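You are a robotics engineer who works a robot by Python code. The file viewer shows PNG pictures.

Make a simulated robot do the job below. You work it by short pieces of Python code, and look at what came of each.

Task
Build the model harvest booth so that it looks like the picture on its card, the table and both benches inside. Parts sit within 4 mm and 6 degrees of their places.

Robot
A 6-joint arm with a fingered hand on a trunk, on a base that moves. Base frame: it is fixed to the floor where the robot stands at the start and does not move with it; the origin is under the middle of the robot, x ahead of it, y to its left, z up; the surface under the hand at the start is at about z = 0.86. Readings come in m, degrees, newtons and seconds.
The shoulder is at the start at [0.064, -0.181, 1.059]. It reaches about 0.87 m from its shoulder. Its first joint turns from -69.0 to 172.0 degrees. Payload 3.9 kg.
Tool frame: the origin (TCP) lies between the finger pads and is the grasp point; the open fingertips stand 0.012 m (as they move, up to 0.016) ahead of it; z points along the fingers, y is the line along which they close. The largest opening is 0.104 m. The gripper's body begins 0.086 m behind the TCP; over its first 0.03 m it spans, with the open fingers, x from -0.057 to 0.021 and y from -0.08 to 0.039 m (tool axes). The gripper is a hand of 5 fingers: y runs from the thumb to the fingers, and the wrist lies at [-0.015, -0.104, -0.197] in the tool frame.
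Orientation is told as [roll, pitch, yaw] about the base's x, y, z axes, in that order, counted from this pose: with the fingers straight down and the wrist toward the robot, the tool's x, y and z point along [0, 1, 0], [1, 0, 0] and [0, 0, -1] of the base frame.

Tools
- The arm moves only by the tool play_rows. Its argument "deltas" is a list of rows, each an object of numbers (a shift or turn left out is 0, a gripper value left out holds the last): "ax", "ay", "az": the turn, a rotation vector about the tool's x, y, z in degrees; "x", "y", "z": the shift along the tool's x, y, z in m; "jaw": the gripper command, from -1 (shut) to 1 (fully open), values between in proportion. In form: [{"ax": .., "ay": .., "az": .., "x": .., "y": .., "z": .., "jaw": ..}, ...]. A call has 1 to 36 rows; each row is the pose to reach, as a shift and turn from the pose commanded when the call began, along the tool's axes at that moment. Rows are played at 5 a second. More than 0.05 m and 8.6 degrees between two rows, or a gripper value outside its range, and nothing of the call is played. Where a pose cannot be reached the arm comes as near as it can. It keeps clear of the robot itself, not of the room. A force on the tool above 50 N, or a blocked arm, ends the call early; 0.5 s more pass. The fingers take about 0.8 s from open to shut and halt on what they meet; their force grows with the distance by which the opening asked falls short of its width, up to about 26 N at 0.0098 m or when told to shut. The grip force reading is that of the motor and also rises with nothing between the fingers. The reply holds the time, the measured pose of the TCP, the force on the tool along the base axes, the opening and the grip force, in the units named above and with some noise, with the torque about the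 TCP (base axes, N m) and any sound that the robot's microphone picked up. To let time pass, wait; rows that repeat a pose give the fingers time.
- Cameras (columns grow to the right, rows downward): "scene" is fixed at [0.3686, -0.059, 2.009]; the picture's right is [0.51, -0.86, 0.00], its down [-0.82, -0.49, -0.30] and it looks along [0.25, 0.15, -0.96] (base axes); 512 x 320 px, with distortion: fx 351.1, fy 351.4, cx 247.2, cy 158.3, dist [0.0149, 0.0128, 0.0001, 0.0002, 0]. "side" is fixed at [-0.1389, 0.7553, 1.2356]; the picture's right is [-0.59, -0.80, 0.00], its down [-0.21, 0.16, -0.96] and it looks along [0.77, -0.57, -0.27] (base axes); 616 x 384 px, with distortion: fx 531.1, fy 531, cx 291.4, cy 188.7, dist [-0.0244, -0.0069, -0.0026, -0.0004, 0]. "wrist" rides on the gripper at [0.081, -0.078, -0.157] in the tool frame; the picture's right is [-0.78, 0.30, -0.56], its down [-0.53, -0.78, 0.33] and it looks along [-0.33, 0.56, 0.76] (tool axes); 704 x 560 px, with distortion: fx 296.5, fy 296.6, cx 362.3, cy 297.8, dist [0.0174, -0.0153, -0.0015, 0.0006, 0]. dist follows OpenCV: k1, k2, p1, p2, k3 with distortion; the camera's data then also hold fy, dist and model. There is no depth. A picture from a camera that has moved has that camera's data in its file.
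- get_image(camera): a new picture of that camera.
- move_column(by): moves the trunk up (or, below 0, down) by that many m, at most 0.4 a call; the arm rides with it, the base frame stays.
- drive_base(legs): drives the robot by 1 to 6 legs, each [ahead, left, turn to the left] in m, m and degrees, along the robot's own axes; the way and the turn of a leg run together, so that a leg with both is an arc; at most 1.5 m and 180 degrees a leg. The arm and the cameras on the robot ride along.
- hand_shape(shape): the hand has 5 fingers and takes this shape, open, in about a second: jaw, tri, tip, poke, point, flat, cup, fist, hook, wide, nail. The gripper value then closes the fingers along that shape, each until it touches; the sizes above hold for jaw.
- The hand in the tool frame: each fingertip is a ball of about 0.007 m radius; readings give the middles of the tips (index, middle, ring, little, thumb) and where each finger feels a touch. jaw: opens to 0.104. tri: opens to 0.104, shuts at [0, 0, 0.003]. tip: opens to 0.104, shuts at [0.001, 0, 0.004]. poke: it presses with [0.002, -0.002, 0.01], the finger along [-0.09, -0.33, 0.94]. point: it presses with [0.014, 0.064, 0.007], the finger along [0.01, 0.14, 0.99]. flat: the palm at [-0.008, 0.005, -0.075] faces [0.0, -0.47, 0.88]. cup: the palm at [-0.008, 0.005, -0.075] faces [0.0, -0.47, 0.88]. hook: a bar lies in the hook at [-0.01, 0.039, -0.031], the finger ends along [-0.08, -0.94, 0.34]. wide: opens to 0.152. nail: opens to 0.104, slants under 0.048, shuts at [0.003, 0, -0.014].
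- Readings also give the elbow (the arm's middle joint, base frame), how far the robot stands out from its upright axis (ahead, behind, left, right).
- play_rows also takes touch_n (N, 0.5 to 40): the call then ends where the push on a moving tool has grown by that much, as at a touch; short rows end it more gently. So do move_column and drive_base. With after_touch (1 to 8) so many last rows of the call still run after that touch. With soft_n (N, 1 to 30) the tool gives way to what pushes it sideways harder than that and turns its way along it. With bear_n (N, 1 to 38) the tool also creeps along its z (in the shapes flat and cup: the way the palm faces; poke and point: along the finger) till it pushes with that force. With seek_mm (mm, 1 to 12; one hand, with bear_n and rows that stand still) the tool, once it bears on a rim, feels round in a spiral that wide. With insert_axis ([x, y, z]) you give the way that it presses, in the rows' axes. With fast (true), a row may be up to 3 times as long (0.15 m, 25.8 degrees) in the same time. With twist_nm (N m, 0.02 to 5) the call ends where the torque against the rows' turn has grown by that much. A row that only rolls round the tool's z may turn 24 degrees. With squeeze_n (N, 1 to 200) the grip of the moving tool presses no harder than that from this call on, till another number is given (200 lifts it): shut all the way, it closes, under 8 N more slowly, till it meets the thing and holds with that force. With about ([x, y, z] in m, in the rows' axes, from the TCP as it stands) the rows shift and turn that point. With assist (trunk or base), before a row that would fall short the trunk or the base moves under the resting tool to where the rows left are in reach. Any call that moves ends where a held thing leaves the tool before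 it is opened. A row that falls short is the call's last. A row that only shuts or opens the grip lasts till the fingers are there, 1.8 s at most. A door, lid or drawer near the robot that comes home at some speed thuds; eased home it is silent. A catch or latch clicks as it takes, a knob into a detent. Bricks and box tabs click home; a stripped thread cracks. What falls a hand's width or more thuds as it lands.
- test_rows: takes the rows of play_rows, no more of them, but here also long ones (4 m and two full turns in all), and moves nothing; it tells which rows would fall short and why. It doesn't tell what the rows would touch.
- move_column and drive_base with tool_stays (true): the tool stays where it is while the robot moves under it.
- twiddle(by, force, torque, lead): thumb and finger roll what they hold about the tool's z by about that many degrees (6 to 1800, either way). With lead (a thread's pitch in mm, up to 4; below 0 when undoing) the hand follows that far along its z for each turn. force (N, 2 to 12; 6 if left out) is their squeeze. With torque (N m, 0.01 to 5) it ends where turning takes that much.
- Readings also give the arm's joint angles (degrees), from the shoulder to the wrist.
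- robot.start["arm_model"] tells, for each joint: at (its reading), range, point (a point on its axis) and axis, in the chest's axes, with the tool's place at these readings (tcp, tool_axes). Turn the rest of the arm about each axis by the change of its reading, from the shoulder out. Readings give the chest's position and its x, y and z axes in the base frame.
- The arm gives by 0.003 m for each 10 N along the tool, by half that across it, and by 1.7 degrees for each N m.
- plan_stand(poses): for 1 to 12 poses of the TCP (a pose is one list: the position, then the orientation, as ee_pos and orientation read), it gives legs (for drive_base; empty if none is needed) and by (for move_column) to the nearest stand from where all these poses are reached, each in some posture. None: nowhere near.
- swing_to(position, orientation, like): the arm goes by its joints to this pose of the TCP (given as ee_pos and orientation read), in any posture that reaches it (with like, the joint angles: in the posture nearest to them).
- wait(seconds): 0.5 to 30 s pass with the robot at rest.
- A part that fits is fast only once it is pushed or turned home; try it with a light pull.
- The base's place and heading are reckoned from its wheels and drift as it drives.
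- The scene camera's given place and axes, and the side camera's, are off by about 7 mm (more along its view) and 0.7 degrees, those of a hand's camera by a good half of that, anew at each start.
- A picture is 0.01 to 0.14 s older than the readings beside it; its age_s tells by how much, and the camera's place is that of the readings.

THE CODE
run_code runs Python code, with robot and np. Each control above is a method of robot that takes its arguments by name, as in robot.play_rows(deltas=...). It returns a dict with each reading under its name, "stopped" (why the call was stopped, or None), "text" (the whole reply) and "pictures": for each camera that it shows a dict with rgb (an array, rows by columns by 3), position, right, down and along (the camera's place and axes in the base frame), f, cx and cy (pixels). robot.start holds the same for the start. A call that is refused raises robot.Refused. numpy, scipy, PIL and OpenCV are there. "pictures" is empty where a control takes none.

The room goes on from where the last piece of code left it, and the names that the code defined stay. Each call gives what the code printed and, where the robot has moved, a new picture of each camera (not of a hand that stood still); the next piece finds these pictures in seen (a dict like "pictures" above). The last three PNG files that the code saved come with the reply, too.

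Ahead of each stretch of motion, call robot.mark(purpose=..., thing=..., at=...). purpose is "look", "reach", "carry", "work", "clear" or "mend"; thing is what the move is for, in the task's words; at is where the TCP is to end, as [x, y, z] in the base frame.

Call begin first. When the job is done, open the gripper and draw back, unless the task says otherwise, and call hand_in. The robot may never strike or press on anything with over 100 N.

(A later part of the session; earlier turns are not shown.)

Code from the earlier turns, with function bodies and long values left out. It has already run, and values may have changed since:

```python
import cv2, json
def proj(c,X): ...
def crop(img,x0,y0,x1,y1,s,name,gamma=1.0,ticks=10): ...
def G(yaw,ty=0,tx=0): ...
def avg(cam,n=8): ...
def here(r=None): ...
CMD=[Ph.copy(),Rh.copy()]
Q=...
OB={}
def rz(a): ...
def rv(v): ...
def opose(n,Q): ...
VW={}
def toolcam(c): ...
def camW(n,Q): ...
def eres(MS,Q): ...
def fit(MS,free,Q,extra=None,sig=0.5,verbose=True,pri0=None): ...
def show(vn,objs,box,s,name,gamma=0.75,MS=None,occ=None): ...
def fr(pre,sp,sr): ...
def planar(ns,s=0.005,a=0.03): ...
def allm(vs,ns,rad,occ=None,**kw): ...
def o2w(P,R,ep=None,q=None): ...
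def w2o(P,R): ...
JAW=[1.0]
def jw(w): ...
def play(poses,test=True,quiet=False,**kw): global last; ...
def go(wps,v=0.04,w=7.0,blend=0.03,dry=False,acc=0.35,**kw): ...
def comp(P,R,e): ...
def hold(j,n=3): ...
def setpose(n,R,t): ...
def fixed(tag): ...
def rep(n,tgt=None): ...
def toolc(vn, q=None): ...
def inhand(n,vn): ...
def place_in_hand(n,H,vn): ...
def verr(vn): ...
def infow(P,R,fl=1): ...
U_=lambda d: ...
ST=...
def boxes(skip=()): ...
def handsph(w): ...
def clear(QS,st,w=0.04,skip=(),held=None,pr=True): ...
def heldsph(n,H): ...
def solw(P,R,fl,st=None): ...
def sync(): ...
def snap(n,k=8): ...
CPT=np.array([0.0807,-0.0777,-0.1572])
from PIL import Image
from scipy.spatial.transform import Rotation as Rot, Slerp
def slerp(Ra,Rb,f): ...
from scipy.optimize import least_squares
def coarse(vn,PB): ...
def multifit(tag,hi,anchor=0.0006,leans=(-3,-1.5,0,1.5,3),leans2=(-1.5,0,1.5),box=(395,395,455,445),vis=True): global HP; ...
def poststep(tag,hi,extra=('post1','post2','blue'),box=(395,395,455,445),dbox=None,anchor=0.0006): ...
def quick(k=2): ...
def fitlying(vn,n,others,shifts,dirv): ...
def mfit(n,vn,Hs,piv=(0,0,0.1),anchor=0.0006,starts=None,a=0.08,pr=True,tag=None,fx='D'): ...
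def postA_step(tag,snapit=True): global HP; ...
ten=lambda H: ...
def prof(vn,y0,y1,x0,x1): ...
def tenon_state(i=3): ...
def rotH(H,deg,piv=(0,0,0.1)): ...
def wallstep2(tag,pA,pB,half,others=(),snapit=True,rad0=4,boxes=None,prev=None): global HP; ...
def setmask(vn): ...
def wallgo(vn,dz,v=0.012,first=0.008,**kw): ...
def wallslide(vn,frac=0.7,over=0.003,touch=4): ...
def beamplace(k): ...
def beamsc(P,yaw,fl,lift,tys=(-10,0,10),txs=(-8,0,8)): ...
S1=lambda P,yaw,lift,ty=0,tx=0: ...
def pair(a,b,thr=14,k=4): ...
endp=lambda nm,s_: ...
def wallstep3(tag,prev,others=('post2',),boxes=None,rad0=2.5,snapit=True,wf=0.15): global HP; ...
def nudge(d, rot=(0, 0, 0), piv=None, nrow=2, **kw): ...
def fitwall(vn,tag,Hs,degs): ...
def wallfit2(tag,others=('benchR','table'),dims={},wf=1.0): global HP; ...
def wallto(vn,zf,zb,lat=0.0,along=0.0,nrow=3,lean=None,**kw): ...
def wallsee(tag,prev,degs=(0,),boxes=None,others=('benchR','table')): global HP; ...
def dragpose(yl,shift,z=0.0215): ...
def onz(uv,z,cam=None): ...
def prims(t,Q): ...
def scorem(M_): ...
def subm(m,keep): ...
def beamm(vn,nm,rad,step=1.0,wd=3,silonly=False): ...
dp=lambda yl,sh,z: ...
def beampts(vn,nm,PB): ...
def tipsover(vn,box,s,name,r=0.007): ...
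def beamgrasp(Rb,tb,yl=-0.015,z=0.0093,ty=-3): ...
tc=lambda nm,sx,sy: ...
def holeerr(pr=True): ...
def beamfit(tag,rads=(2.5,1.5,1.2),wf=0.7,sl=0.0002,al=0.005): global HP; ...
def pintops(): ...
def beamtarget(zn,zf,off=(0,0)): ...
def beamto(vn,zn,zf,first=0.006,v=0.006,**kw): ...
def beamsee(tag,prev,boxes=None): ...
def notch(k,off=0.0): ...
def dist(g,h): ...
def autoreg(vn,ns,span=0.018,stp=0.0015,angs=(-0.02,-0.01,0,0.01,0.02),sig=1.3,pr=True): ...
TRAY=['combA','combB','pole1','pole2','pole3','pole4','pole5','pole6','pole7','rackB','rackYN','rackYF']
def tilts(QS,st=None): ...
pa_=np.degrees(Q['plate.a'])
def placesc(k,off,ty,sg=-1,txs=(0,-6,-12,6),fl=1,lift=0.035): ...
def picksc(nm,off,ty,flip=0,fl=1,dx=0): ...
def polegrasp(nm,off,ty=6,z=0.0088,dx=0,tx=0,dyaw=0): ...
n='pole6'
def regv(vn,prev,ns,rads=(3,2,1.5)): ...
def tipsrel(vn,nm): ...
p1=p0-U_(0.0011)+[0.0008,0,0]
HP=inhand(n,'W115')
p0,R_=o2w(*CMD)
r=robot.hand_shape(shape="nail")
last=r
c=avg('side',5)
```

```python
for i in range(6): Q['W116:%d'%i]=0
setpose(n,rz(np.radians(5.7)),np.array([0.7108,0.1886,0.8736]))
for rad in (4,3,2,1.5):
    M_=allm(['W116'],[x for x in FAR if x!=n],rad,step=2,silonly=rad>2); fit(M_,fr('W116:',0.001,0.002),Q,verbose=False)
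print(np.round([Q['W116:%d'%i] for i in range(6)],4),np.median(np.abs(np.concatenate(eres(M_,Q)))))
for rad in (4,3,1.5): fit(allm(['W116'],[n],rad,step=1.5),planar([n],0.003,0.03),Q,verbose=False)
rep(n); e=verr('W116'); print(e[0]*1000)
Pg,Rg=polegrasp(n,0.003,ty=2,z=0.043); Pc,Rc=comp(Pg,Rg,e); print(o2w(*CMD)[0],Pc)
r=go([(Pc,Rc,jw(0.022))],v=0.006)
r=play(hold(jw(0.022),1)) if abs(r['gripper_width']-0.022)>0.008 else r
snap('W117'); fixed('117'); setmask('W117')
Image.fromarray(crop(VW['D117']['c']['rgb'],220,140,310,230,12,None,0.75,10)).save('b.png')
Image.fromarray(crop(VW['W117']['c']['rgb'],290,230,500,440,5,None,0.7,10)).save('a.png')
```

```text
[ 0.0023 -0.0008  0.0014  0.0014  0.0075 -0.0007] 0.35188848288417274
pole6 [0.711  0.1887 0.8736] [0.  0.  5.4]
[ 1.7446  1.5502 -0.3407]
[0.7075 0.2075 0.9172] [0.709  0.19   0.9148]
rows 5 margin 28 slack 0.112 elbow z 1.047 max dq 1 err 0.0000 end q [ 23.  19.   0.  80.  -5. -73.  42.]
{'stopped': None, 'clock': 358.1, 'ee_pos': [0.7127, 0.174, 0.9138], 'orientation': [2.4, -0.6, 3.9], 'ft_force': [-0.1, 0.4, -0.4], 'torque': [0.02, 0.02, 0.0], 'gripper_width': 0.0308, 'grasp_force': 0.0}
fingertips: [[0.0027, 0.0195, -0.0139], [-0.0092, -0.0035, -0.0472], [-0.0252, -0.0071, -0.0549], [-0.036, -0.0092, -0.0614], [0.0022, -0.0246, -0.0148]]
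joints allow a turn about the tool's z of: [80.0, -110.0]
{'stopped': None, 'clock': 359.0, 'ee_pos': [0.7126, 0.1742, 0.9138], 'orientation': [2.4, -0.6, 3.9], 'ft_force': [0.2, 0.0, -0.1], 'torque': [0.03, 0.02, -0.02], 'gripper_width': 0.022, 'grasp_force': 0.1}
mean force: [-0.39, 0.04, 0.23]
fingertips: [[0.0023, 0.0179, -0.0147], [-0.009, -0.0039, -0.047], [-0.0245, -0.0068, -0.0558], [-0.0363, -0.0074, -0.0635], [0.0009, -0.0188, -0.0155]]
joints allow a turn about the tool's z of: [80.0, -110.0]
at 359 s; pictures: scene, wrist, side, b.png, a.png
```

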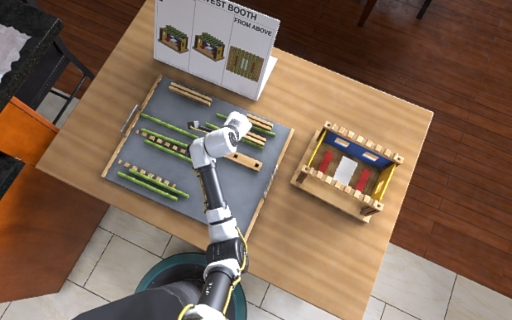

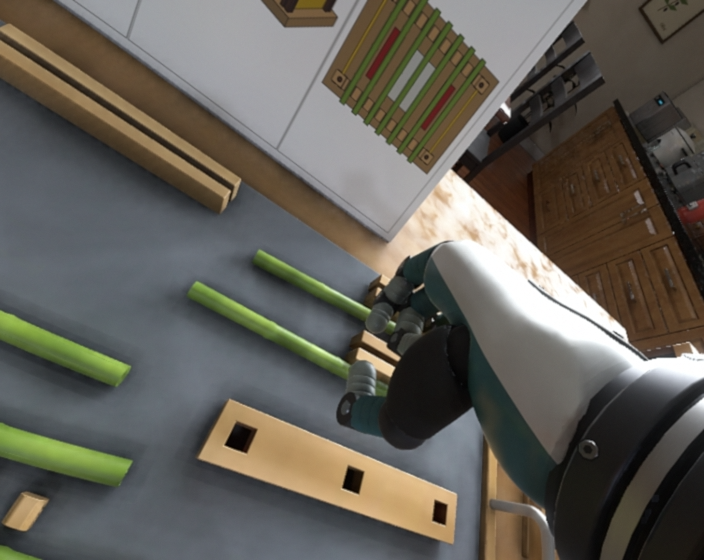

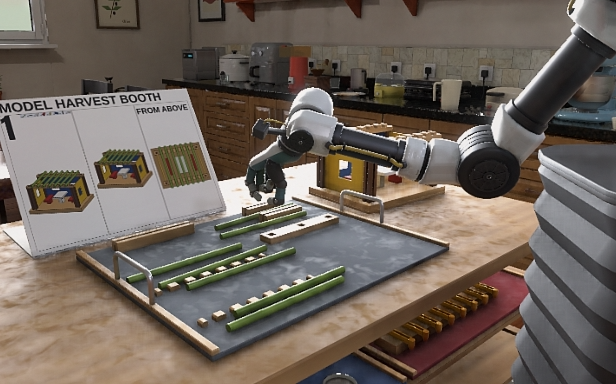

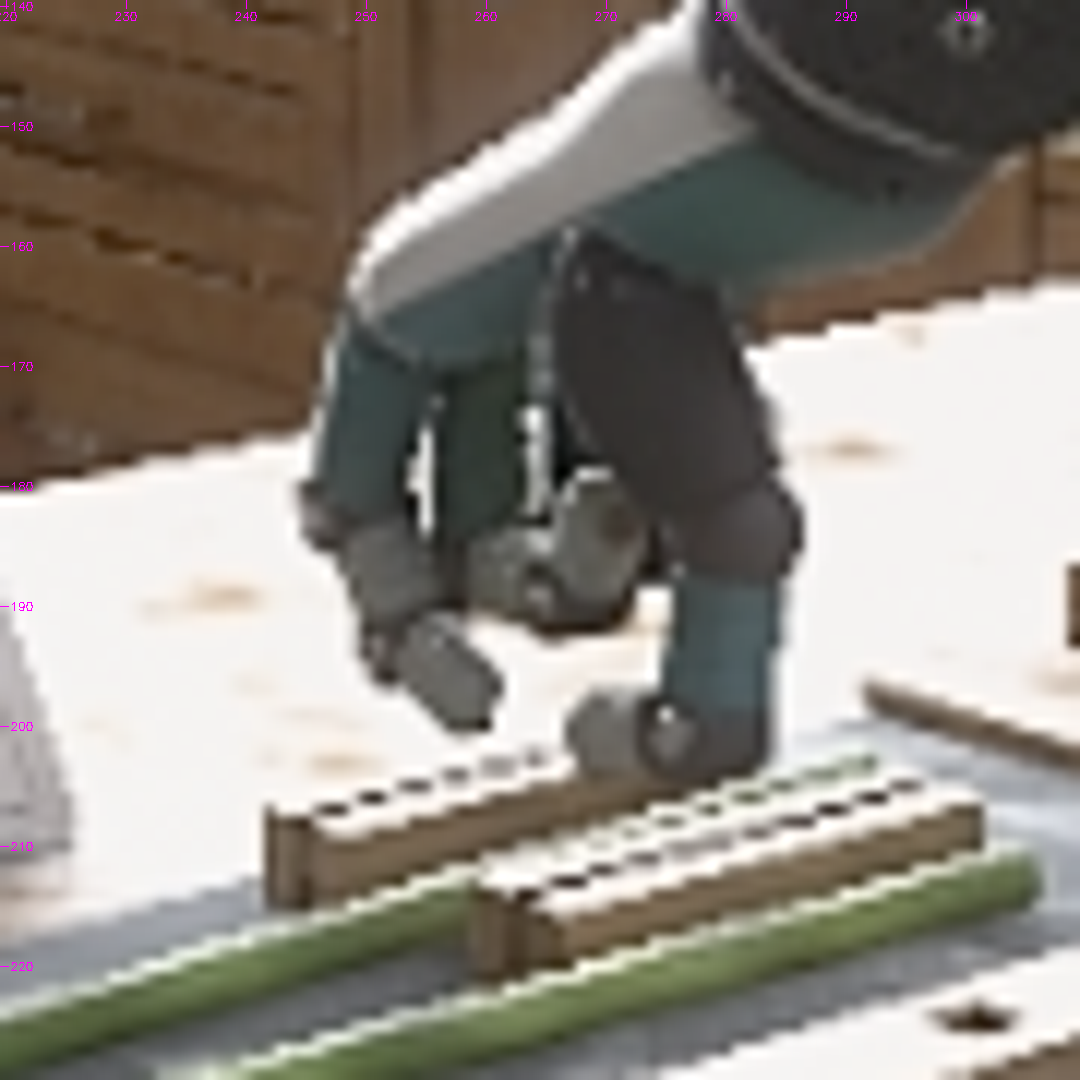

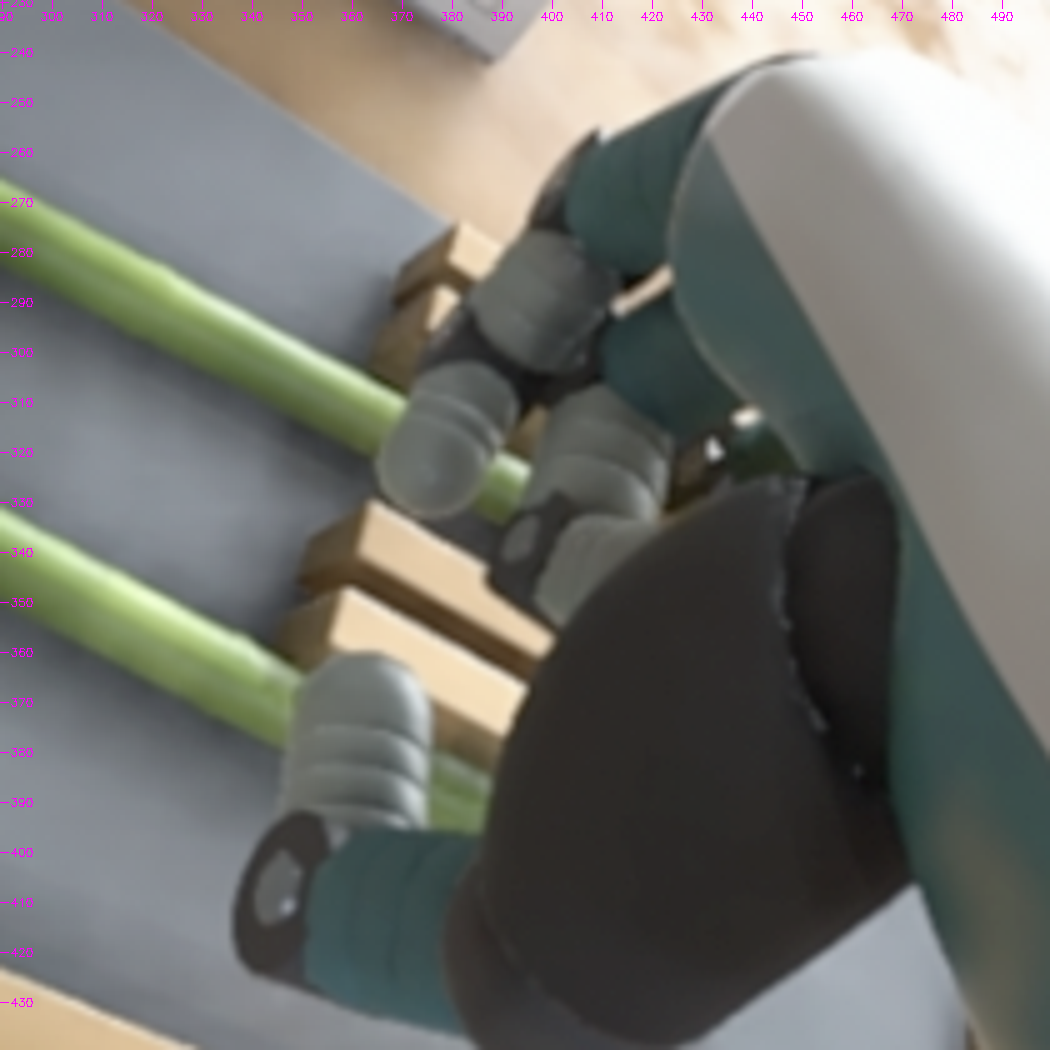

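```python
for i in range(6): Q['W117:%d'%i]=0
for rad in (3,2,1.5):
    M_=allm(['W117'],FAR,rad,step=2,silonly=rad>2); fit(M_,fr('W117:',0.001,0.002),Q,verbose=False)
print(np.round([Q['W117:%d'%i] for i in range(6)],4),np.median(np.abs(np.concatenate(eres(M_,Q)))))
P_,R_=toolc('W117'); cw,cd=camW('W117',Q),camW('D117',Q)
def tr2(uw,ud):
    s=least_squares(lambda x:np.r_[(proj(cw,P_+R_@x)-uw)*0.5,proj(cd,P_+R_@x)-ud],np.array([0,0,-0.02]),x_scale=0.01); return (s.x*1000).round(1),s.fun.round(1)
for nm,uw,ud in (('midDIP',(393,338),(264.3,188.7)),('thumbIP',(345,408),(275,201)),('idxDIP',(378,297),(251,193)),('idxPIP',(401,266),(246,182))):
    print(nm,*tr2(uw,ud))
tp=np.array(last['fingertips']); print(proj(cw,tp@R_.T+P_).round(1),proj(cd,tp@R_.T+P_).round(1))
im=crop(cd['rgb'],220,140,310,230,12,None,0.75,10)
def circ(im,cam,x,r,box,s,col=(0,255,255)):
    X=P_+R_@np.array(x); u=proj(cam,X); rr=r*cam['f']/((X-cam['position'])@cam['along']); cv2.circle(im,(int((u[0]-box[0]+.5)*s),int((u[1]-box[1]+.5)*s)),int(rr*s),col,1)
im2=crop(cw['rgb'],290,230,500,440,5,None,0.7,10)
for x in tp: circ(im,cd,x,0.007,(220,140),12); circ(im2,cw,x,0.007,(290,230),5)
Image.fromarray(im).save('b.png'); Image.fromarray(im2).save('a.png')
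```

```text
[ 0.0012 -0.0003 -0.0012 -0.0001  0.0032  0.0001] 0.33900702880060096
midDIP [ -0.3   0.5 -34.3] [ 0.1  0.1 -0.3  0. ]
thumbIP [  7.3 -41.7 -19.8] [ 0.1  0.2 -0.4  0.1]
idxDIP [  9.9  29.4 -20.5] [ 0.   0.  -0.1 -0. ]
idxPIP [ 12.2  43.4 -40.8] [-0. -0.  0.  0.]
[[376.9 320.3]
 [418.8 347.7]
 [451.  363.1]
 [478.3 372.1]
 [363.  373.7]] [[257.3 196.5]
 [269.  182.4]
 [276.  177.4]
 [280.8 173. ]
 [269.5 200.1]]
at 359 s; pictures: b.png, a.png
```

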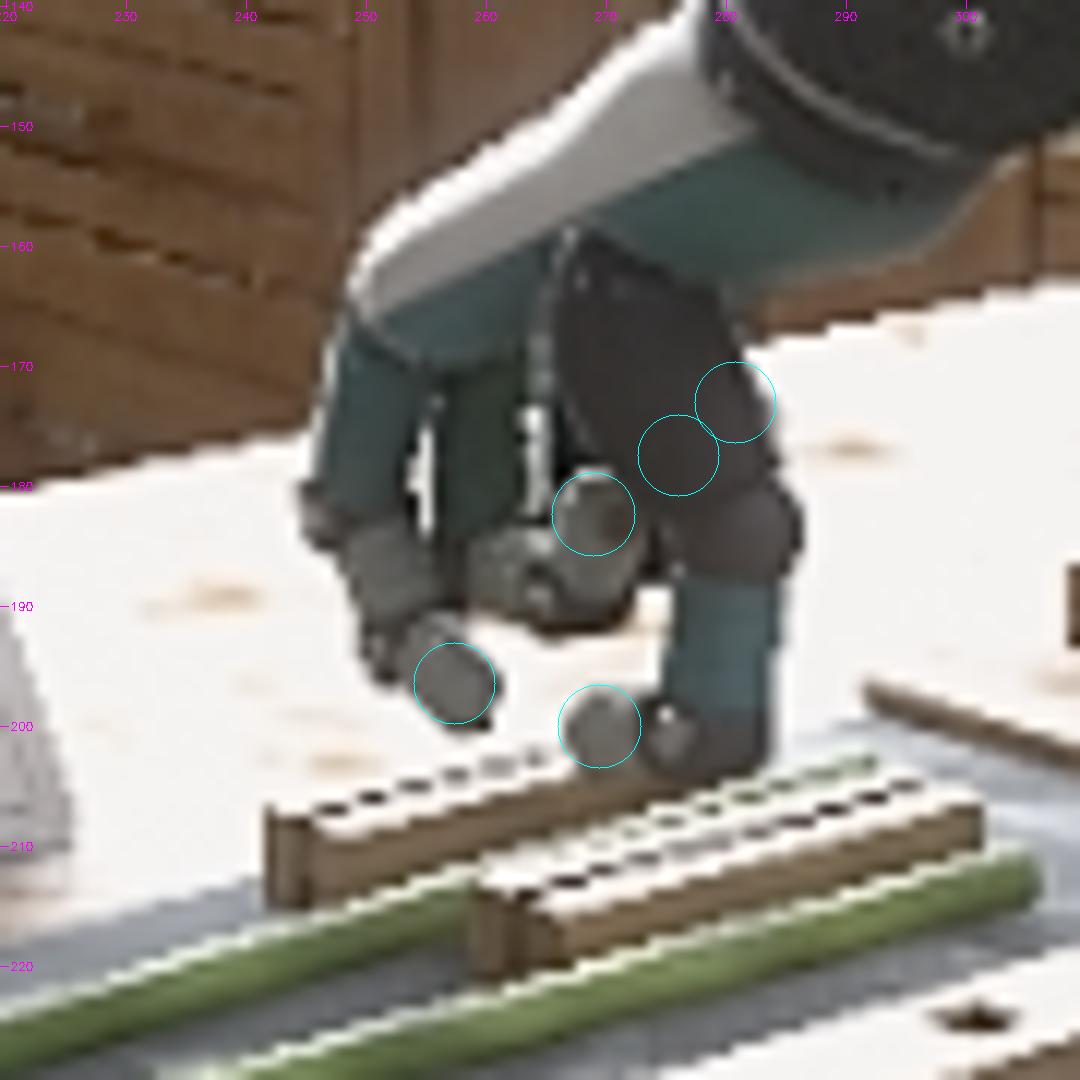

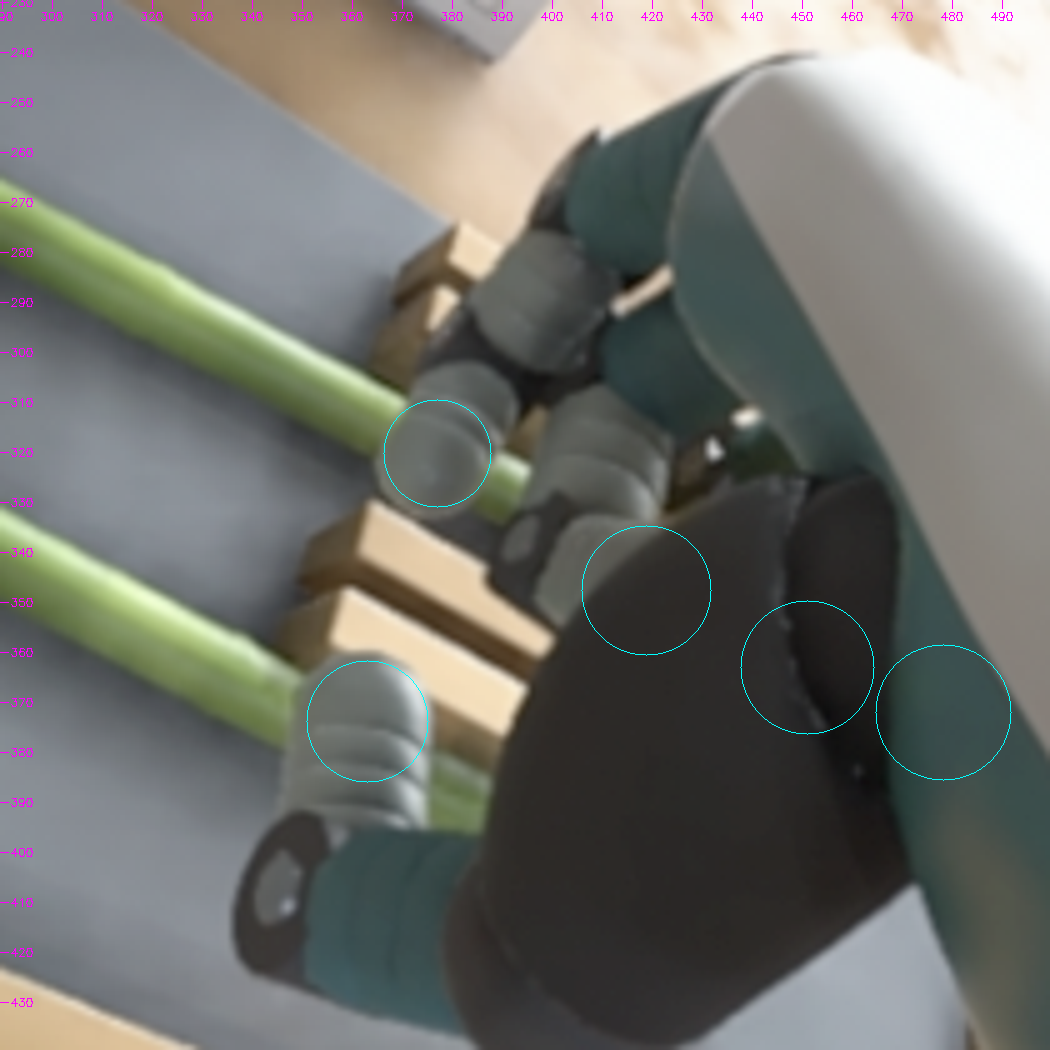

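```python
for k,v in ST.items(): print(k,np.round(np.degrees(np.arctan2(v[0][1,0],v[0][0,0])),1),np.round(v[1],4),np.round(v[2],4))
print(Q['cW'],Q['cL'],Q['cH'])
from PIL import ImageDraw
RT=rz(np.radians(6.1))
def uv(P): return np.asarray(P)@RT
def traymap(extra=(),name='a.png'):
    s=2400; im=Image.new('RGB',(1450,1150),'white'); d=ImageDraw.Draw(im); f=lambda P:((0.52-uv(P)[1])*s,(0.87-uv(P)[0])*s)
    for u_ in np.arange(0.40,0.87,0.02): d.line([(0,(0.87-u_)*s),(1450,(0.87-u_)*s)],fill=(230,230,230)); d.text((2,(0.87-u_)*s),'%.2f'%u_,fill='red')
    for v_ in np.arange(-0.08,0.52,0.02): d.line([((0.52-v_)*s,0),((0.52-v_)*s,1150)],fill=(230,230,230)); d.text(((0.52-v_)*s,2),'%.2f'%v_,fill='red')
    nm,BR,BT,BH=boxes(('tabletop','card','rackN','rackF'))
    for n_,R,t,h in zip(nm,BR,BT,BH):
        if uv(t)[1]<-0.07: continue
        pts=[f(t+R@(h*np.array([a,b,0]))) for a,b in((1,1),(1,-1),(-1,-1),(-1,1))]
        d.polygon(pts,outline='black',fill=None if n_=='tray' else ('green' if n_[:4]=='pole' else 'tan'))
        if n_[:4]=='pole': d.text(f(t),n_,fill='blue'); d.line([f(t+R@np.array([0.006,0,0])),f(t-R@np.array([0.006,0,0]))],fill='red',width=2)
    for X,r in extra: x,y=f(X); d.ellipse([x-r*s,y-r*s,x+r*s,y+r*s],outline='magenta')
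    im.save(name)
traymap()
```

```text
tabletop 5.2 [0.735 0.16  0.83 ] [0.41  0.58  0.028]
tray 6.2 [0.6   0.25  0.861] [0.21  0.265 0.004]
handleR 6.2 [ 0.625 -0.003  0.892] [0.06  0.006 0.027]
handleL 6.2 [0.572 0.52  0.892] [0.06  0.006 0.027]
frack 6.2 [0.65   0.147  0.8715] [0.016 0.094 0.007]
rackN 6.2 [0.736 0.134 0.875] [0.011 0.055 0.01 ]
rackF 6.2 [0.794 0.14  0.875] [0.011 0.055 0.01 ]
card 6.8 [0.922  0.4045 0.9907] [0.002  0.209  0.1507]
0.005889791513252211 0.007518933054240077 0.00825076237266554
at 359 s; pictures: a.png
```

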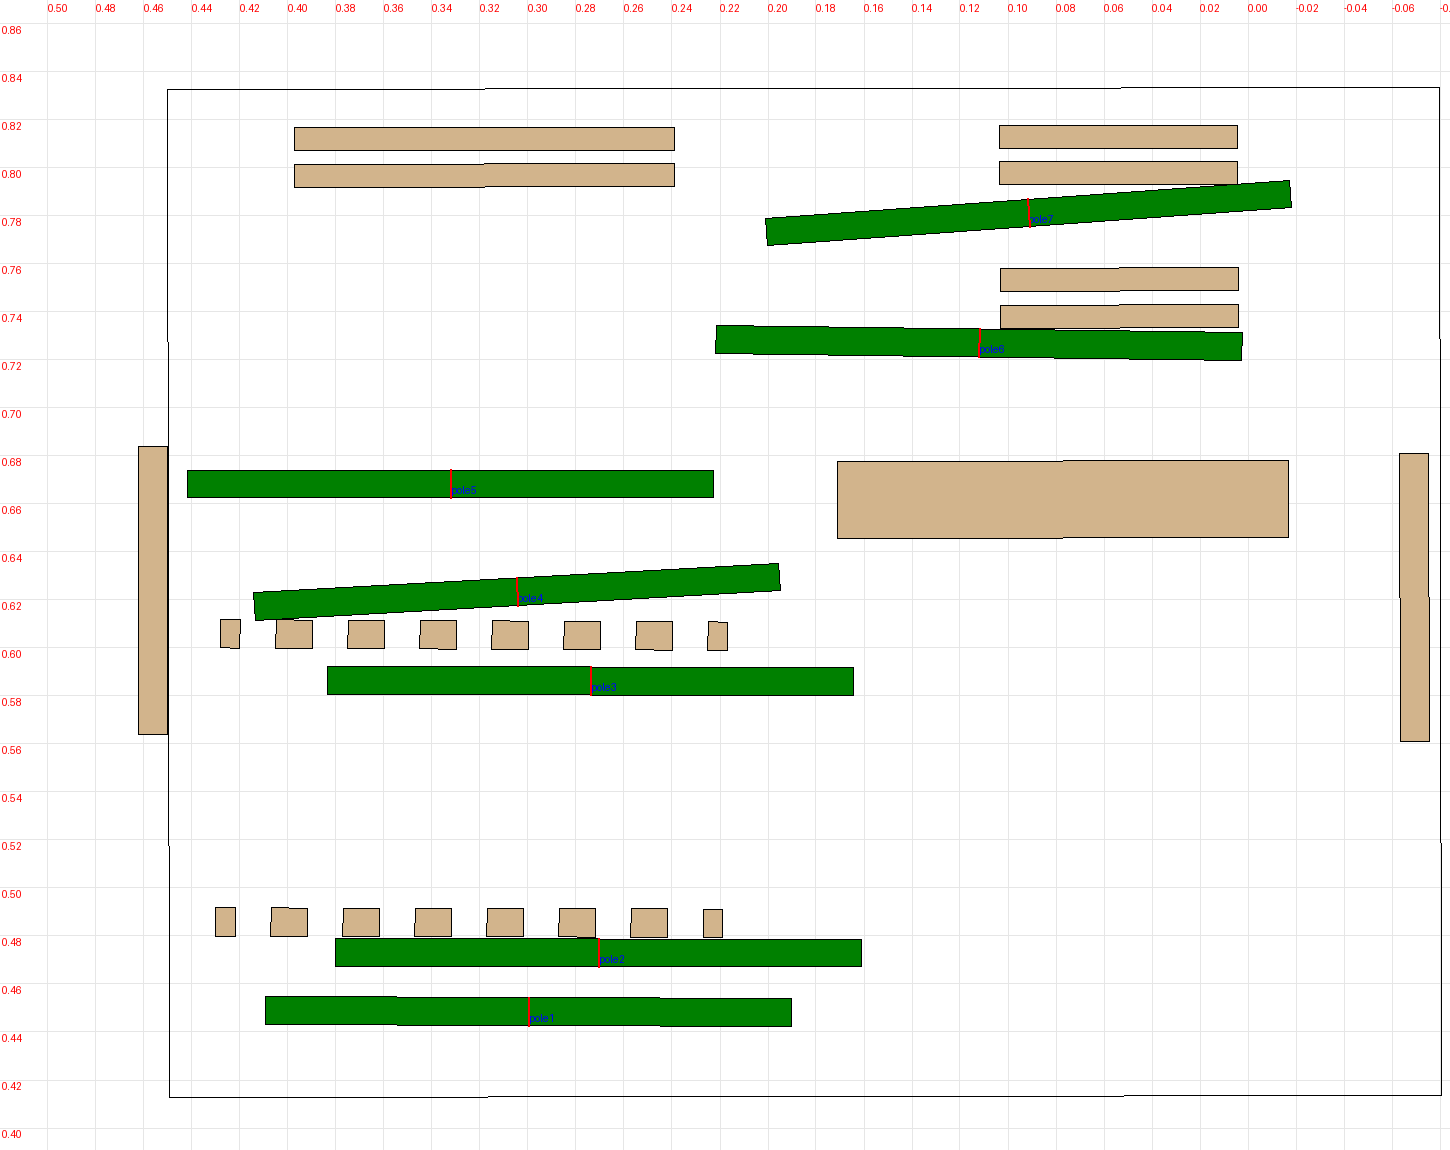

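```python
_prims2=prims
def prims(t,Q):
    if t=='frk': return [('box',(0,0,Q['fkH']/2),(Q['fkW'],Q['fkL'],Q['fkH']/2))]
    return _prims2(t,Q)
print(OB['rackB'])
Q.update(fkH=0.012,fkW=0.016,fkL=0.094)
OB['frk']=dict(OB['rackB']); OB['frk']['t']='frk'
for k_ in ('x','y','z','a','rx','ry'): Q['frk.'+k_]=0.
Q['frk.x'],Q['frk.y'],Q['frk.a']=0.65,0.147,np.radians(6.2)
for i in range(6): Q['W102:%d'%i]=0
for rad in (3,2,1.5):
    M_=allm(['W102'],['pole7','rackYN','rackYF'],rad,step=2,silonly=rad>2); fit(M_,fr('W102:',0.001,0.002),Q,verbose=False)
for rad in (8,5,3,1.5,1.2):
    M_=allm(['W113','W117','W114','W102','D117'],['frk'],rad,step=2,silonly=rad>2); fit(M_,{**planar(['frk'],0.01,0.03),'fkH':0.005,'fkW':0.005,'fkL':0.01},Q,verbose=False)
rep('frk'); print(Q['fkH'],Q['fkW'],Q['fkL'],uv(opose('frk',Q)[1]))
show('W117',['frk','pole6','rackYN'],(170,260,500,560),4,'a.png'); show('D117',['frk','pole6','rackYN'],(240,195,350,255),10,'b.png')
```

```text
{'t': 'rackB', 'zf': <function <lambda> at 0x7f40774b39c0>, 'Rl': array([[1., 0., 0.],
       [0., 1., 0.],
       [0., 0., 1.]])}
frk [0.6492 0.1448 0.8678] [0.   0.   6.17]
0.012745702065181557 0.015985288696923887 0.09270352931788281 [0.661  0.0749 0.8678]
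at 359 s; pictures: a.png, b.png
```

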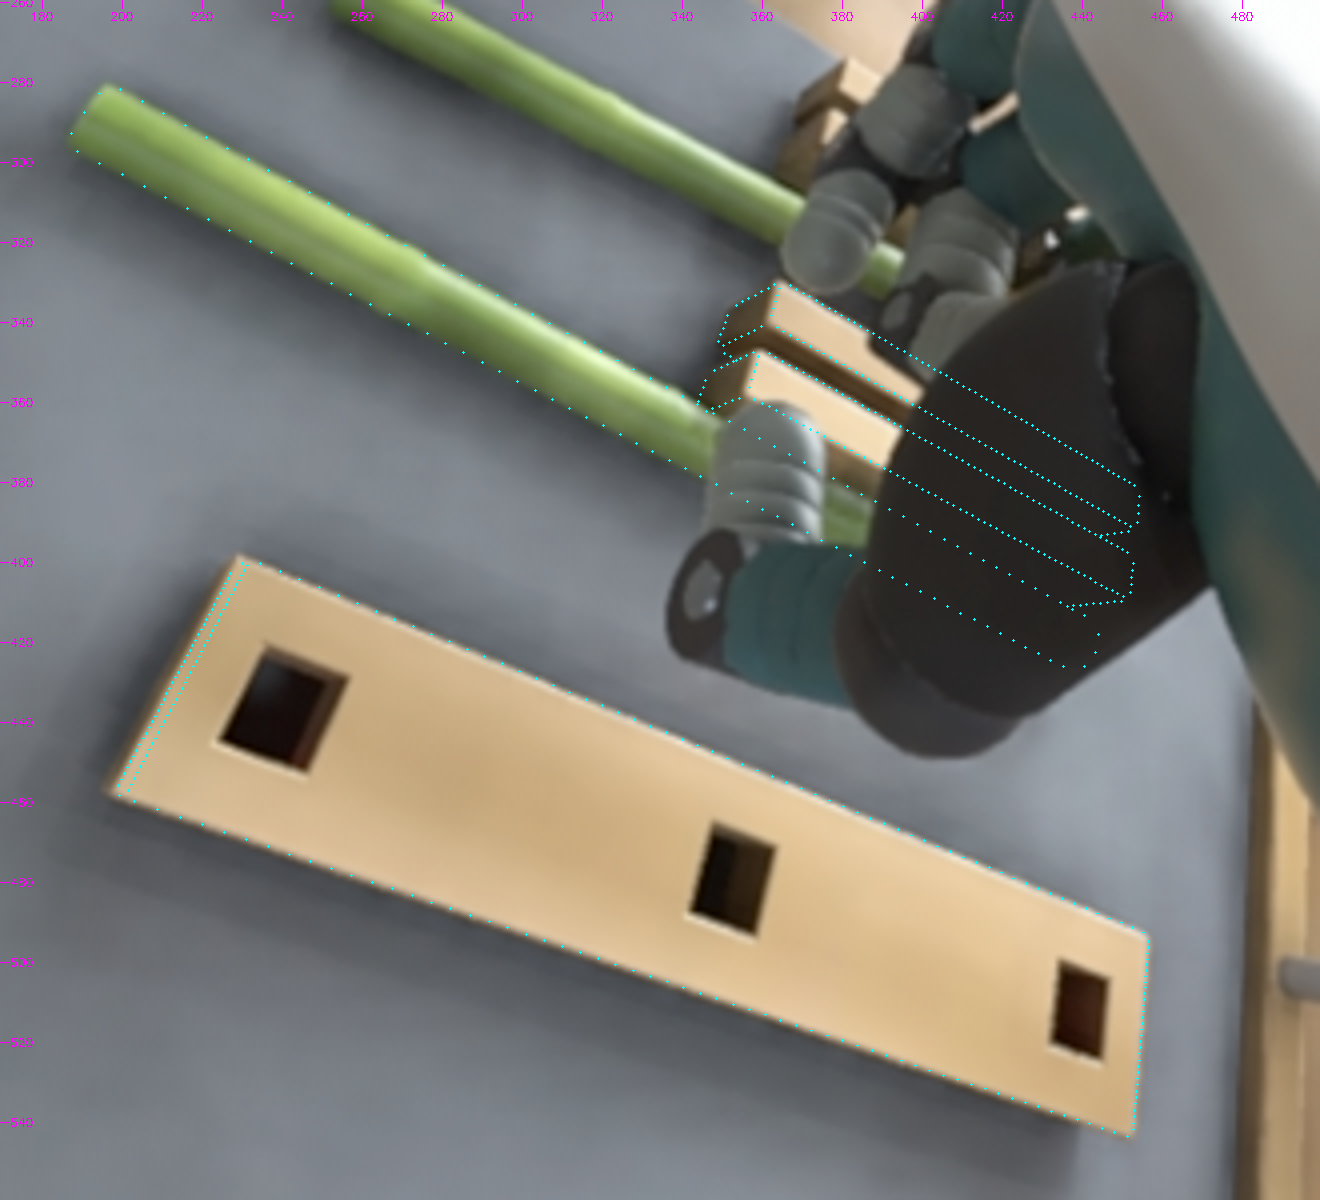

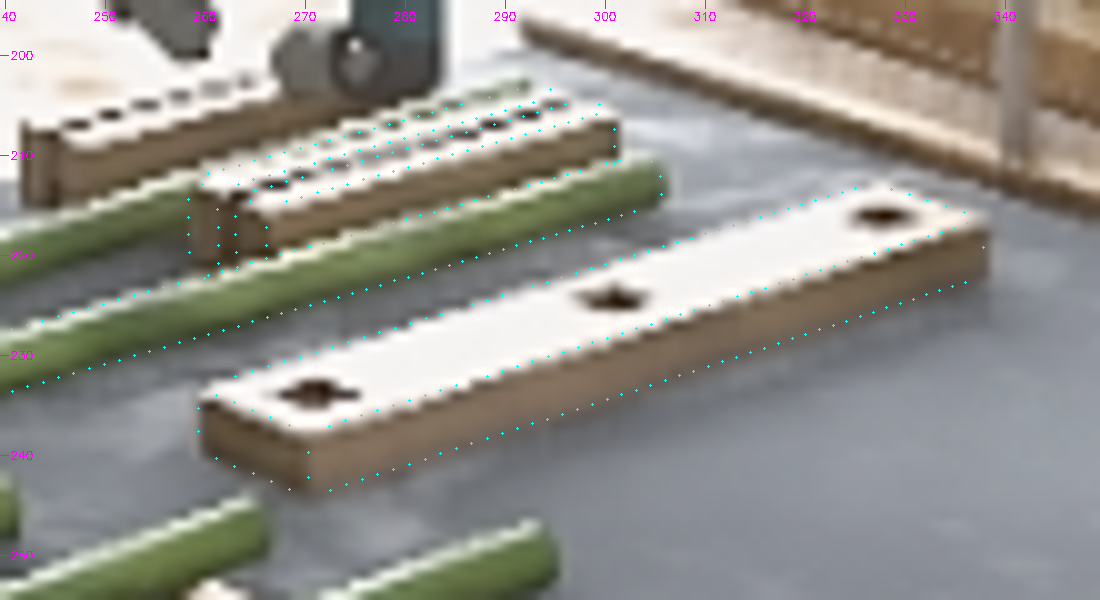

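```python
del ST['frack'],ST['rackN'],ST['rackF']
FAR=FAR+['frk']; TRAY=TRAY+['frk']
handsph_tri=handsph
def handsph(w):
    a=(w-0.022)/2
    S=[('thumb',(0.001,-0.0188-a,-0.0155),0.0075),('thumb',(0,-0.030-a,-0.0177),0.0085),('thumb',(-0.002,-0.0417-a,-0.0198),0.0092),('thumb',(-0.002,-0.043-a,-0.036),0.0095),('thumb',(-0.002,-0.045-a,-0.052),0.012),('thumb',(0,-0.045,-0.085),0.024)]
    S+=[('fing',(0.0023,0.0179+a,-0.0147),0.007),('fing',(0.002,0.0294+a,-0.0205),0.0078),('fing',(0.0025,0.036+a,-0.031),0.008),('fing',(0.003,0.0434+a*0.8,-0.0408),0.009),('fing',(0.005,0.026,-0.075),0.014)]
    S+=[('mid',(-0.009,0.0005,-0.0343),0.0078),('mid',(-0.009,0.012,-0.035),0.008),('mid',(-0.009,0.024,-0.036),0.009)]
    S+=[('ring',(-0.026,0.0,-0.041),0.0085),('ring',(-0.027,0.022,-0.040),0.009),('ring',(-0.042,0.018,-0.05),0.01),('ring',(-0.043,0.02,-0.075),0.014),('palm',(-0.016,-0.005,-0.10),0.04),('palm',(-0.016,-0.04,-0.12),0.04),('cam',CPT,0.026),('cam',(0.04,-0.08,-0.16),0.015)]
    return S
NP=np.array([0.002,0,-0.015])
def nailgrasp(nm,off,h=0.0,ty=0,dx=0,tx=0,dyaw=0):
    R_,t_=opose(nm,Q); yw=np.degrees(np.arctan2(-R_[0,1],R_[1,1])); Rg_=G(yw+dyaw,ty,tx)
    P=t_+rz(np.radians(yw))@np.array([dx,off,0]); P[2]=Q['zt']+0.0075+h
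    return P-Rg_@NP,Rg_
for off in (0.006,0.010,0.014,0.018):
  for ty in (0,3):
    P,R=nailgrasp(n,off,dx=0.0015,ty=ty); q_=solw(P,R,1); cl=clear([q_],here(),0.019,skip=('tray','tabletop',n),pr=False); print(off,ty,q_.round(0),{k:v[:2] for k,v in cl.items() if v[0]<0.03})
def nailplace(k,off,h=0.0,ty=0,tx=0):
    R_=G(pa_-90,ty,tx); return notch(k,off)+U_(0.001+h)-R_@NP,R_
for k,off in ((0,0.014),(1,0.0),(1,0.033)):
    for ty in (0,3):
        for tx in (0,-10,-18): print(k,off,ty,tx,infow(*nailplace(k,off,0,ty,tx)),'|',infow(*nailplace(k,off,0.035,ty,tx))[-45:] if infow(*nailplace(k,off,0.035,ty,tx)) else None)
im=crop(cd['rgb'],220,140,310,230,12,None,0.75,10); im2=crop(cw['rgb'],290,230,500,460,5,None,0.7,10); P_,R_=toolc('W117')
for _,x,r_ in handsph(0.022)[:-4]: circ(im,cd,x,r_,(220,140),12); circ(im2,cw,x,r_,(290,230),5)
Image.fromarray(im).save('b.png'); Image.fromarray(im2).save('a.png')
```

```text
0.006 0 [ 24.  17.   0.  68.  -9. -64.  43.] {'thumb': (0.002, 'frk'), 'fing': (0.007, 'rackYN'), 'mid': (-0.0, 'rackYN'), 'ring': (0.003, 'rackYN')}
0.006 3 [ 23.  18.   0.  70.  -6. -63.  44.] {'thumb': (0.002, 'frk'), 'fing': (0.006, 'rackYN'), 'mid': (-0.001, 'rackYN'), 'ring': (0.001, 'rackYN')}
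0.01 0 [ 24.  16.   0.  68. -10. -64.  43.] {'thumb': (0.002, 'frk'), 'fing': (0.008, 'pole7'), 'mid': (0.002, 'rackYN'), 'ring': (0.003, 'rackYN')}
0.01 3 [ 23.  17.   0.  69.  -6. -63.  44.] {'thumb': (0.002, 'frk'), 'fing': (0.008, 'pole7'), 'mid': (0.001, 'rackYN'), 'ring': (0.001, 'rackYN')}
0.014 0 [ 25.  16.   0.  67. -10. -64.  43.] {'thumb': (0.002, 'frk'), 'fing': (0.007, 'pole7'), 'mid': (0.005, 'rackYN'), 'ring': (0.003, 'rackYN')}
0.014 3 [ 24.  17.   0.  69.  -7. -63.  44.] {'thumb': (0.002, 'frk'), 'fing': (0.007, 'pole7'), 'mid': (0.004, 'rackYN'), 'ring': (0.001, 'rackYN')}
0.018 0 [ 25.  15.   0.  67. -11. -64.  43.] {'thumb': (0.002, 'frk'), 'fing': (0.007, 'pole7'), 'mid': (0.008, 'rackYN'), 'ring': (0.003, 'rackYN')}
0.018 3 [ 24.  16.   0.  68.  -7. -63.  44.] {'thumb': (0.002, 'frk'), 'fing': (0.007, 'pole7'), 'mid': (0.007, 'rackYN'), 'ring': (0.001, 'rackYN')}
0 0.014 0 0 q [ 28.  60.   0.  42.  13. -93.  97.] m 21 slack 0.023 elbow [ 0.45 -0.17  1.19] | .] m 17 slack 0.030 elbow [ 0.45 -0.18  1.2 ]
0 0.014 0 -10 q [ 30.  55.   0.  39.  -1. -93.  98.] m 22 slack 0.019 elbow [ 0.45 -0.15  1.18] | .] m 17 slack 0.028 elbow [ 0.45 -0.16  1.19]
0 0.014 0 -18 q [ 32.  52.   0.  35. -12. -92. 100.] m 23 slack 0.014 elbow [ 0.45 -0.13  1.17] | .] m 18 slack 0.023 elbow [ 0.45 -0.14  1.17]
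0 0.014 3 0 q [ 19.  62.   0.  49.  20. -93. 103.] m 21 slack 0.036 elbow [ 0.44 -0.19  1.19] | .] m 17 slack 0.044 elbow [ 0.44 -0.2   1.21]
0 0.014 3 -10 q [ 24.  57.   0.  46.   4. -94. 103.] m 21 slack 0.029 elbow [ 0.44 -0.17  1.17] | .] m 16 slack 0.038 elbow [ 0.44 -0.18  1.18]
0 0.014 3 -18 q [ 27.  53.   0.  41.  -8. -93. 103.] m 22 slack 0.022 elbow [ 0.45 -0.14  1.16] | .] m 17 slack 0.031 elbow [ 0.45 -0.16  1.17]
1 0.0 0 0 q [  18.   62.    0.   56.   21. -100.  105.] m 14 slack 0.049 elbow [ 0.44 -0.19  1.18] | .] m 10 slack 0.057 elbow [ 0.44 -0.2   1.2 ]
1 0.0 0 -10 q [  22.   56.    0.   52.    5. -101.  103.] m 13 slack 0.041 elbow [ 0.44 -0.16  1.16] | 1.] m 9 slack 0.050 elbow [ 0.44 -0.17  1.18]
1 0.0 0 -18 q [  25.   52.    0.   48.   -8. -100.  102.] m 14 slack 0.032 elbow [ 0.44 -0.14  1.15] | .] m 10 slack 0.042 elbow [ 0.44 -0.15  1.16]
1 0.0 3 0 q [ 10.  65.   0.  62.  27. -99. 111.] m 16 slack 0.062 elbow [ 0.43 -0.21  1.19] | .] m 13 slack 0.072 elbow [ 0.43 -0.23  1.21]
1 0.0 3 -10 q [  17.   58.    0.   57.    8. -101.  107.] m 14 slack 0.051 elbow [ 0.43 -0.18  1.16] | 7.] m 9 slack 0.060 elbow [ 0.44 -0.19  1.18]
1 0.0 3 -18 q [  21.   53.    0.   52.   -5. -100.  106.] m 14 slack 0.040 elbow [ 0.43 -0.16  1.15] | .] m 10 slack 0.050 elbow [ 0.44 -0.17  1.16]
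1 0.033 0 0 q [ 46.  53.   0.  25.  -3. -87.  93.] m 23 slack 0.005 elbow [ 0.48 -0.11  1.21] | .] m 21 slack 0.011 elbow [ 0.48 -0.12  1.21]
1 0.033 0 -10 q [ 47.  50.   0.  22. -15. -86.  97.] m 20 slack 0.003 elbow [ 0.48 -0.09  1.2 ] | .] m 22 slack 0.010 elbow [ 0.47 -0.11  1.2 ]
1 0.033 0 -18 None | .] m 23 slack 0.007 elbow [ 0.47 -0.09  1.19]
1 0.033 3 0 q [ 36.  55.   0.  37.   5. -91.  97.] m 24 slack 0.017 elbow [ 0.46 -0.13  1.19] | .] m 19 slack 0.023 elbow [ 0.46 -0.14  1.2 ]
1 0.033 3 -10 q [ 39.  51.   0.  33.  -9. -89. 100.] m 25 slack 0.011 elbow [ 0.46 -0.11  1.18] | .] m 20 slack 0.019 elbow [ 0.46 -0.12  1.19]
1 0.033 3 -18 q [ 42.  48.   0.  26. -21. -87. 102.] m 24 slack 0.006 elbow [ 0.47 -0.09  1.18] | .] m 21 slack 0.013 elbow [ 0.47 -0.11  1.18]
at 359 s; pictures: b.png, a.png
```

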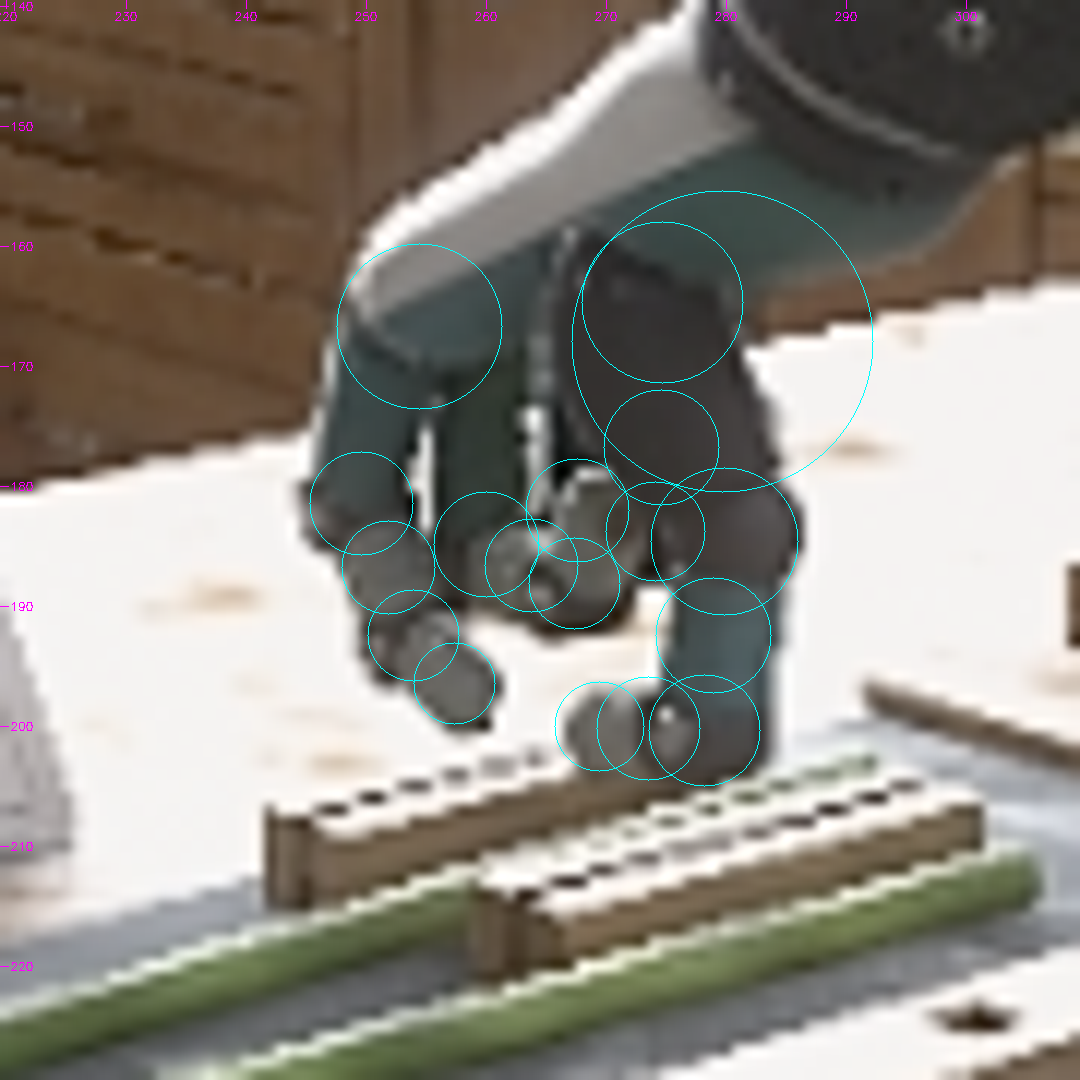

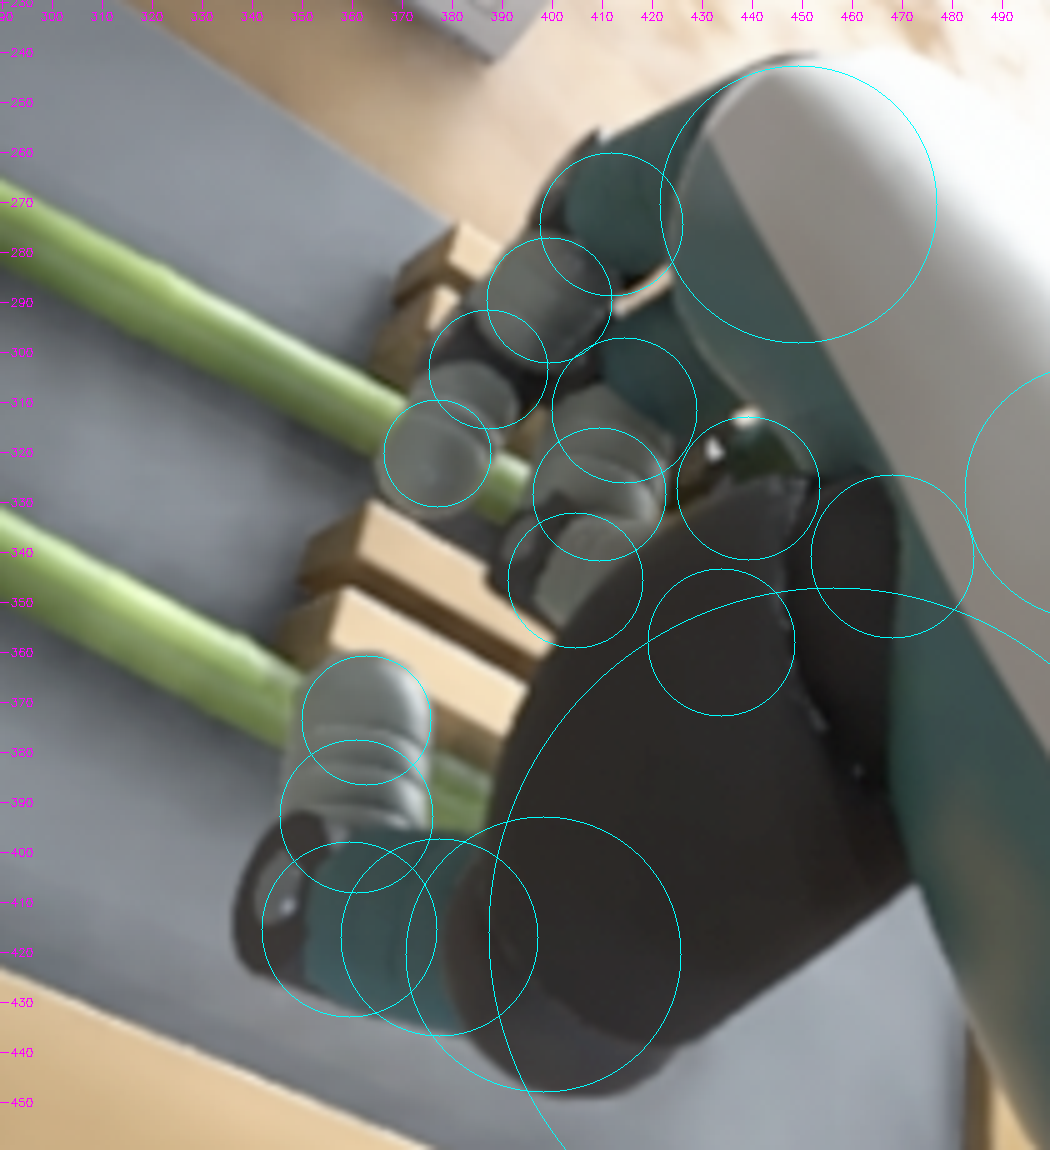

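```python
def setmask(vn):
    tips=np.array(VW[vn]['tips']); c=VW[vn]['c']; m=np.zeros(c['rgb'].shape[:2],np.uint8); cam=toolcam(c); w_=tips[0,1]-tips[4,1]-0.0147
    cv2.fillPoly(m,[np.array([(420,255),(442,234),(478,234),(562,290),(647,348),(704,348),(704,560),(550,560),(540,512),(495,468),(464,408),(430,312)])],1)
    for _,x,r_ in handsph(w_)[:-4]+[('t',(-0.005,-0.04,-0.065),0.018)]:
        x=np.array(x); u=proj(cam,x); rr=(r_+0.002)*cam['f']/((x-cam['position'])@cam['along']); cv2.circle(m,(int(u[0]),int(u[1])),int(rr)+1,1,-1)
    cv2.fillPoly(m,[np.array([(400,255),(440,240),(470,320),(470,410),(430,440),(390,400),(400,340)])],1)
    VW[vn]['mask']=m
setmask('W117')
def reg0(vn,ns,rads=(4,3,2,1.5),prev=None):
    for i in range(6): Q['%s:%d'%(vn,i)]=0 if prev is None else Q['%s:%d'%(prev,i)]
    for rad in rads:
        M_=allm([vn],ns,rad,step=2,silonly=rad>2); fit(M_,fr(vn+':',0.0007,0.0012),Q,verbose=False)
    print(vn,'reg',np.round([Q['%s:%d'%(vn,i)] for i in range(6)],4),sum(len(m['U']) for m in M_),np.median(np.abs(np.concatenate(eres(M_,Q)))).round(2))
reg0('W117',FAR); e=verr('W117'); print(e[0]*1000,Rot.from_matrix(e[1]).as_rotvec(degrees=True))
Pg,Rg=nailgrasp(n,0.011,dx=0.0015); Pc,Rc=comp(Pg,Rg,e)
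robot.mark(purpose="mend",thing="first roof pole",at=[float(x) for x in w2o(Pc,Rc)[0]])
r=go([(Pc+U_(0.03),Rc,jw(0.0185)),(Pc+U_(0.015),Rc,jw(0.0185))],v=0.012)
def look(tag,ns,prev=None):
    snap('W'+tag); fixed(tag); setmask('W'+tag); reg0('W'+tag,ns,prev=prev)
look('118',FAR); tipsrel('W118',n)
show('W118',FAR,(190,240,520,500),4,'a.png')
Image.fromarray(crop(VW['D118']['c']['rgb'],220,160,310,250,12,None,0.75,10)).save('b.png')
```

```text
W117 reg [ 0.0008 -0.0007 -0.0016  0.      0.0006  0.0005] 820 0.25
[ 1.6212  0.9204 -1.5738] [ 0.4346  0.0021 -0.0268]
rows 6 margin 26 slack 0.086 elbow z 1.046 max dq 3 err 0.0000 end q [ 24.  16.   0.  71.  -9. -68.  42.]
{'stopped': None, 'clock': 360.8, 'ee_pos': [0.714, 0.1822, 0.8771], 'orientation': [-0.5, 0.0, 4.1], 'ft_force': [0.5, 0.2, -0.1], 'torque': [-0.01, 0.04, 0.02], 'gripper_width': 0.0191, 'grasp_force': 0.0}
fingertips: [[0.0023, 0.0179, -0.0147], [-0.0084, -0.0046, -0.0468], [-0.0254, -0.0075, -0.0544], [-0.0359, -0.0078, -0.0604], [0.003, -0.017, -0.015]]
joints allow a turn about the tool's z of: [70.0, -90.0]
W118 reg [ 0.0004  0.0003 -0.0007  0.0025 -0.0007  0.0013] 565 0.25
[[19.5, 11.4, 22.6], [-3.0, 0.8, 54.8], [-15.4, 12.1, 22.9]]
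at 361 s; pictures: scene, wrist, side, a.png, b.png
```

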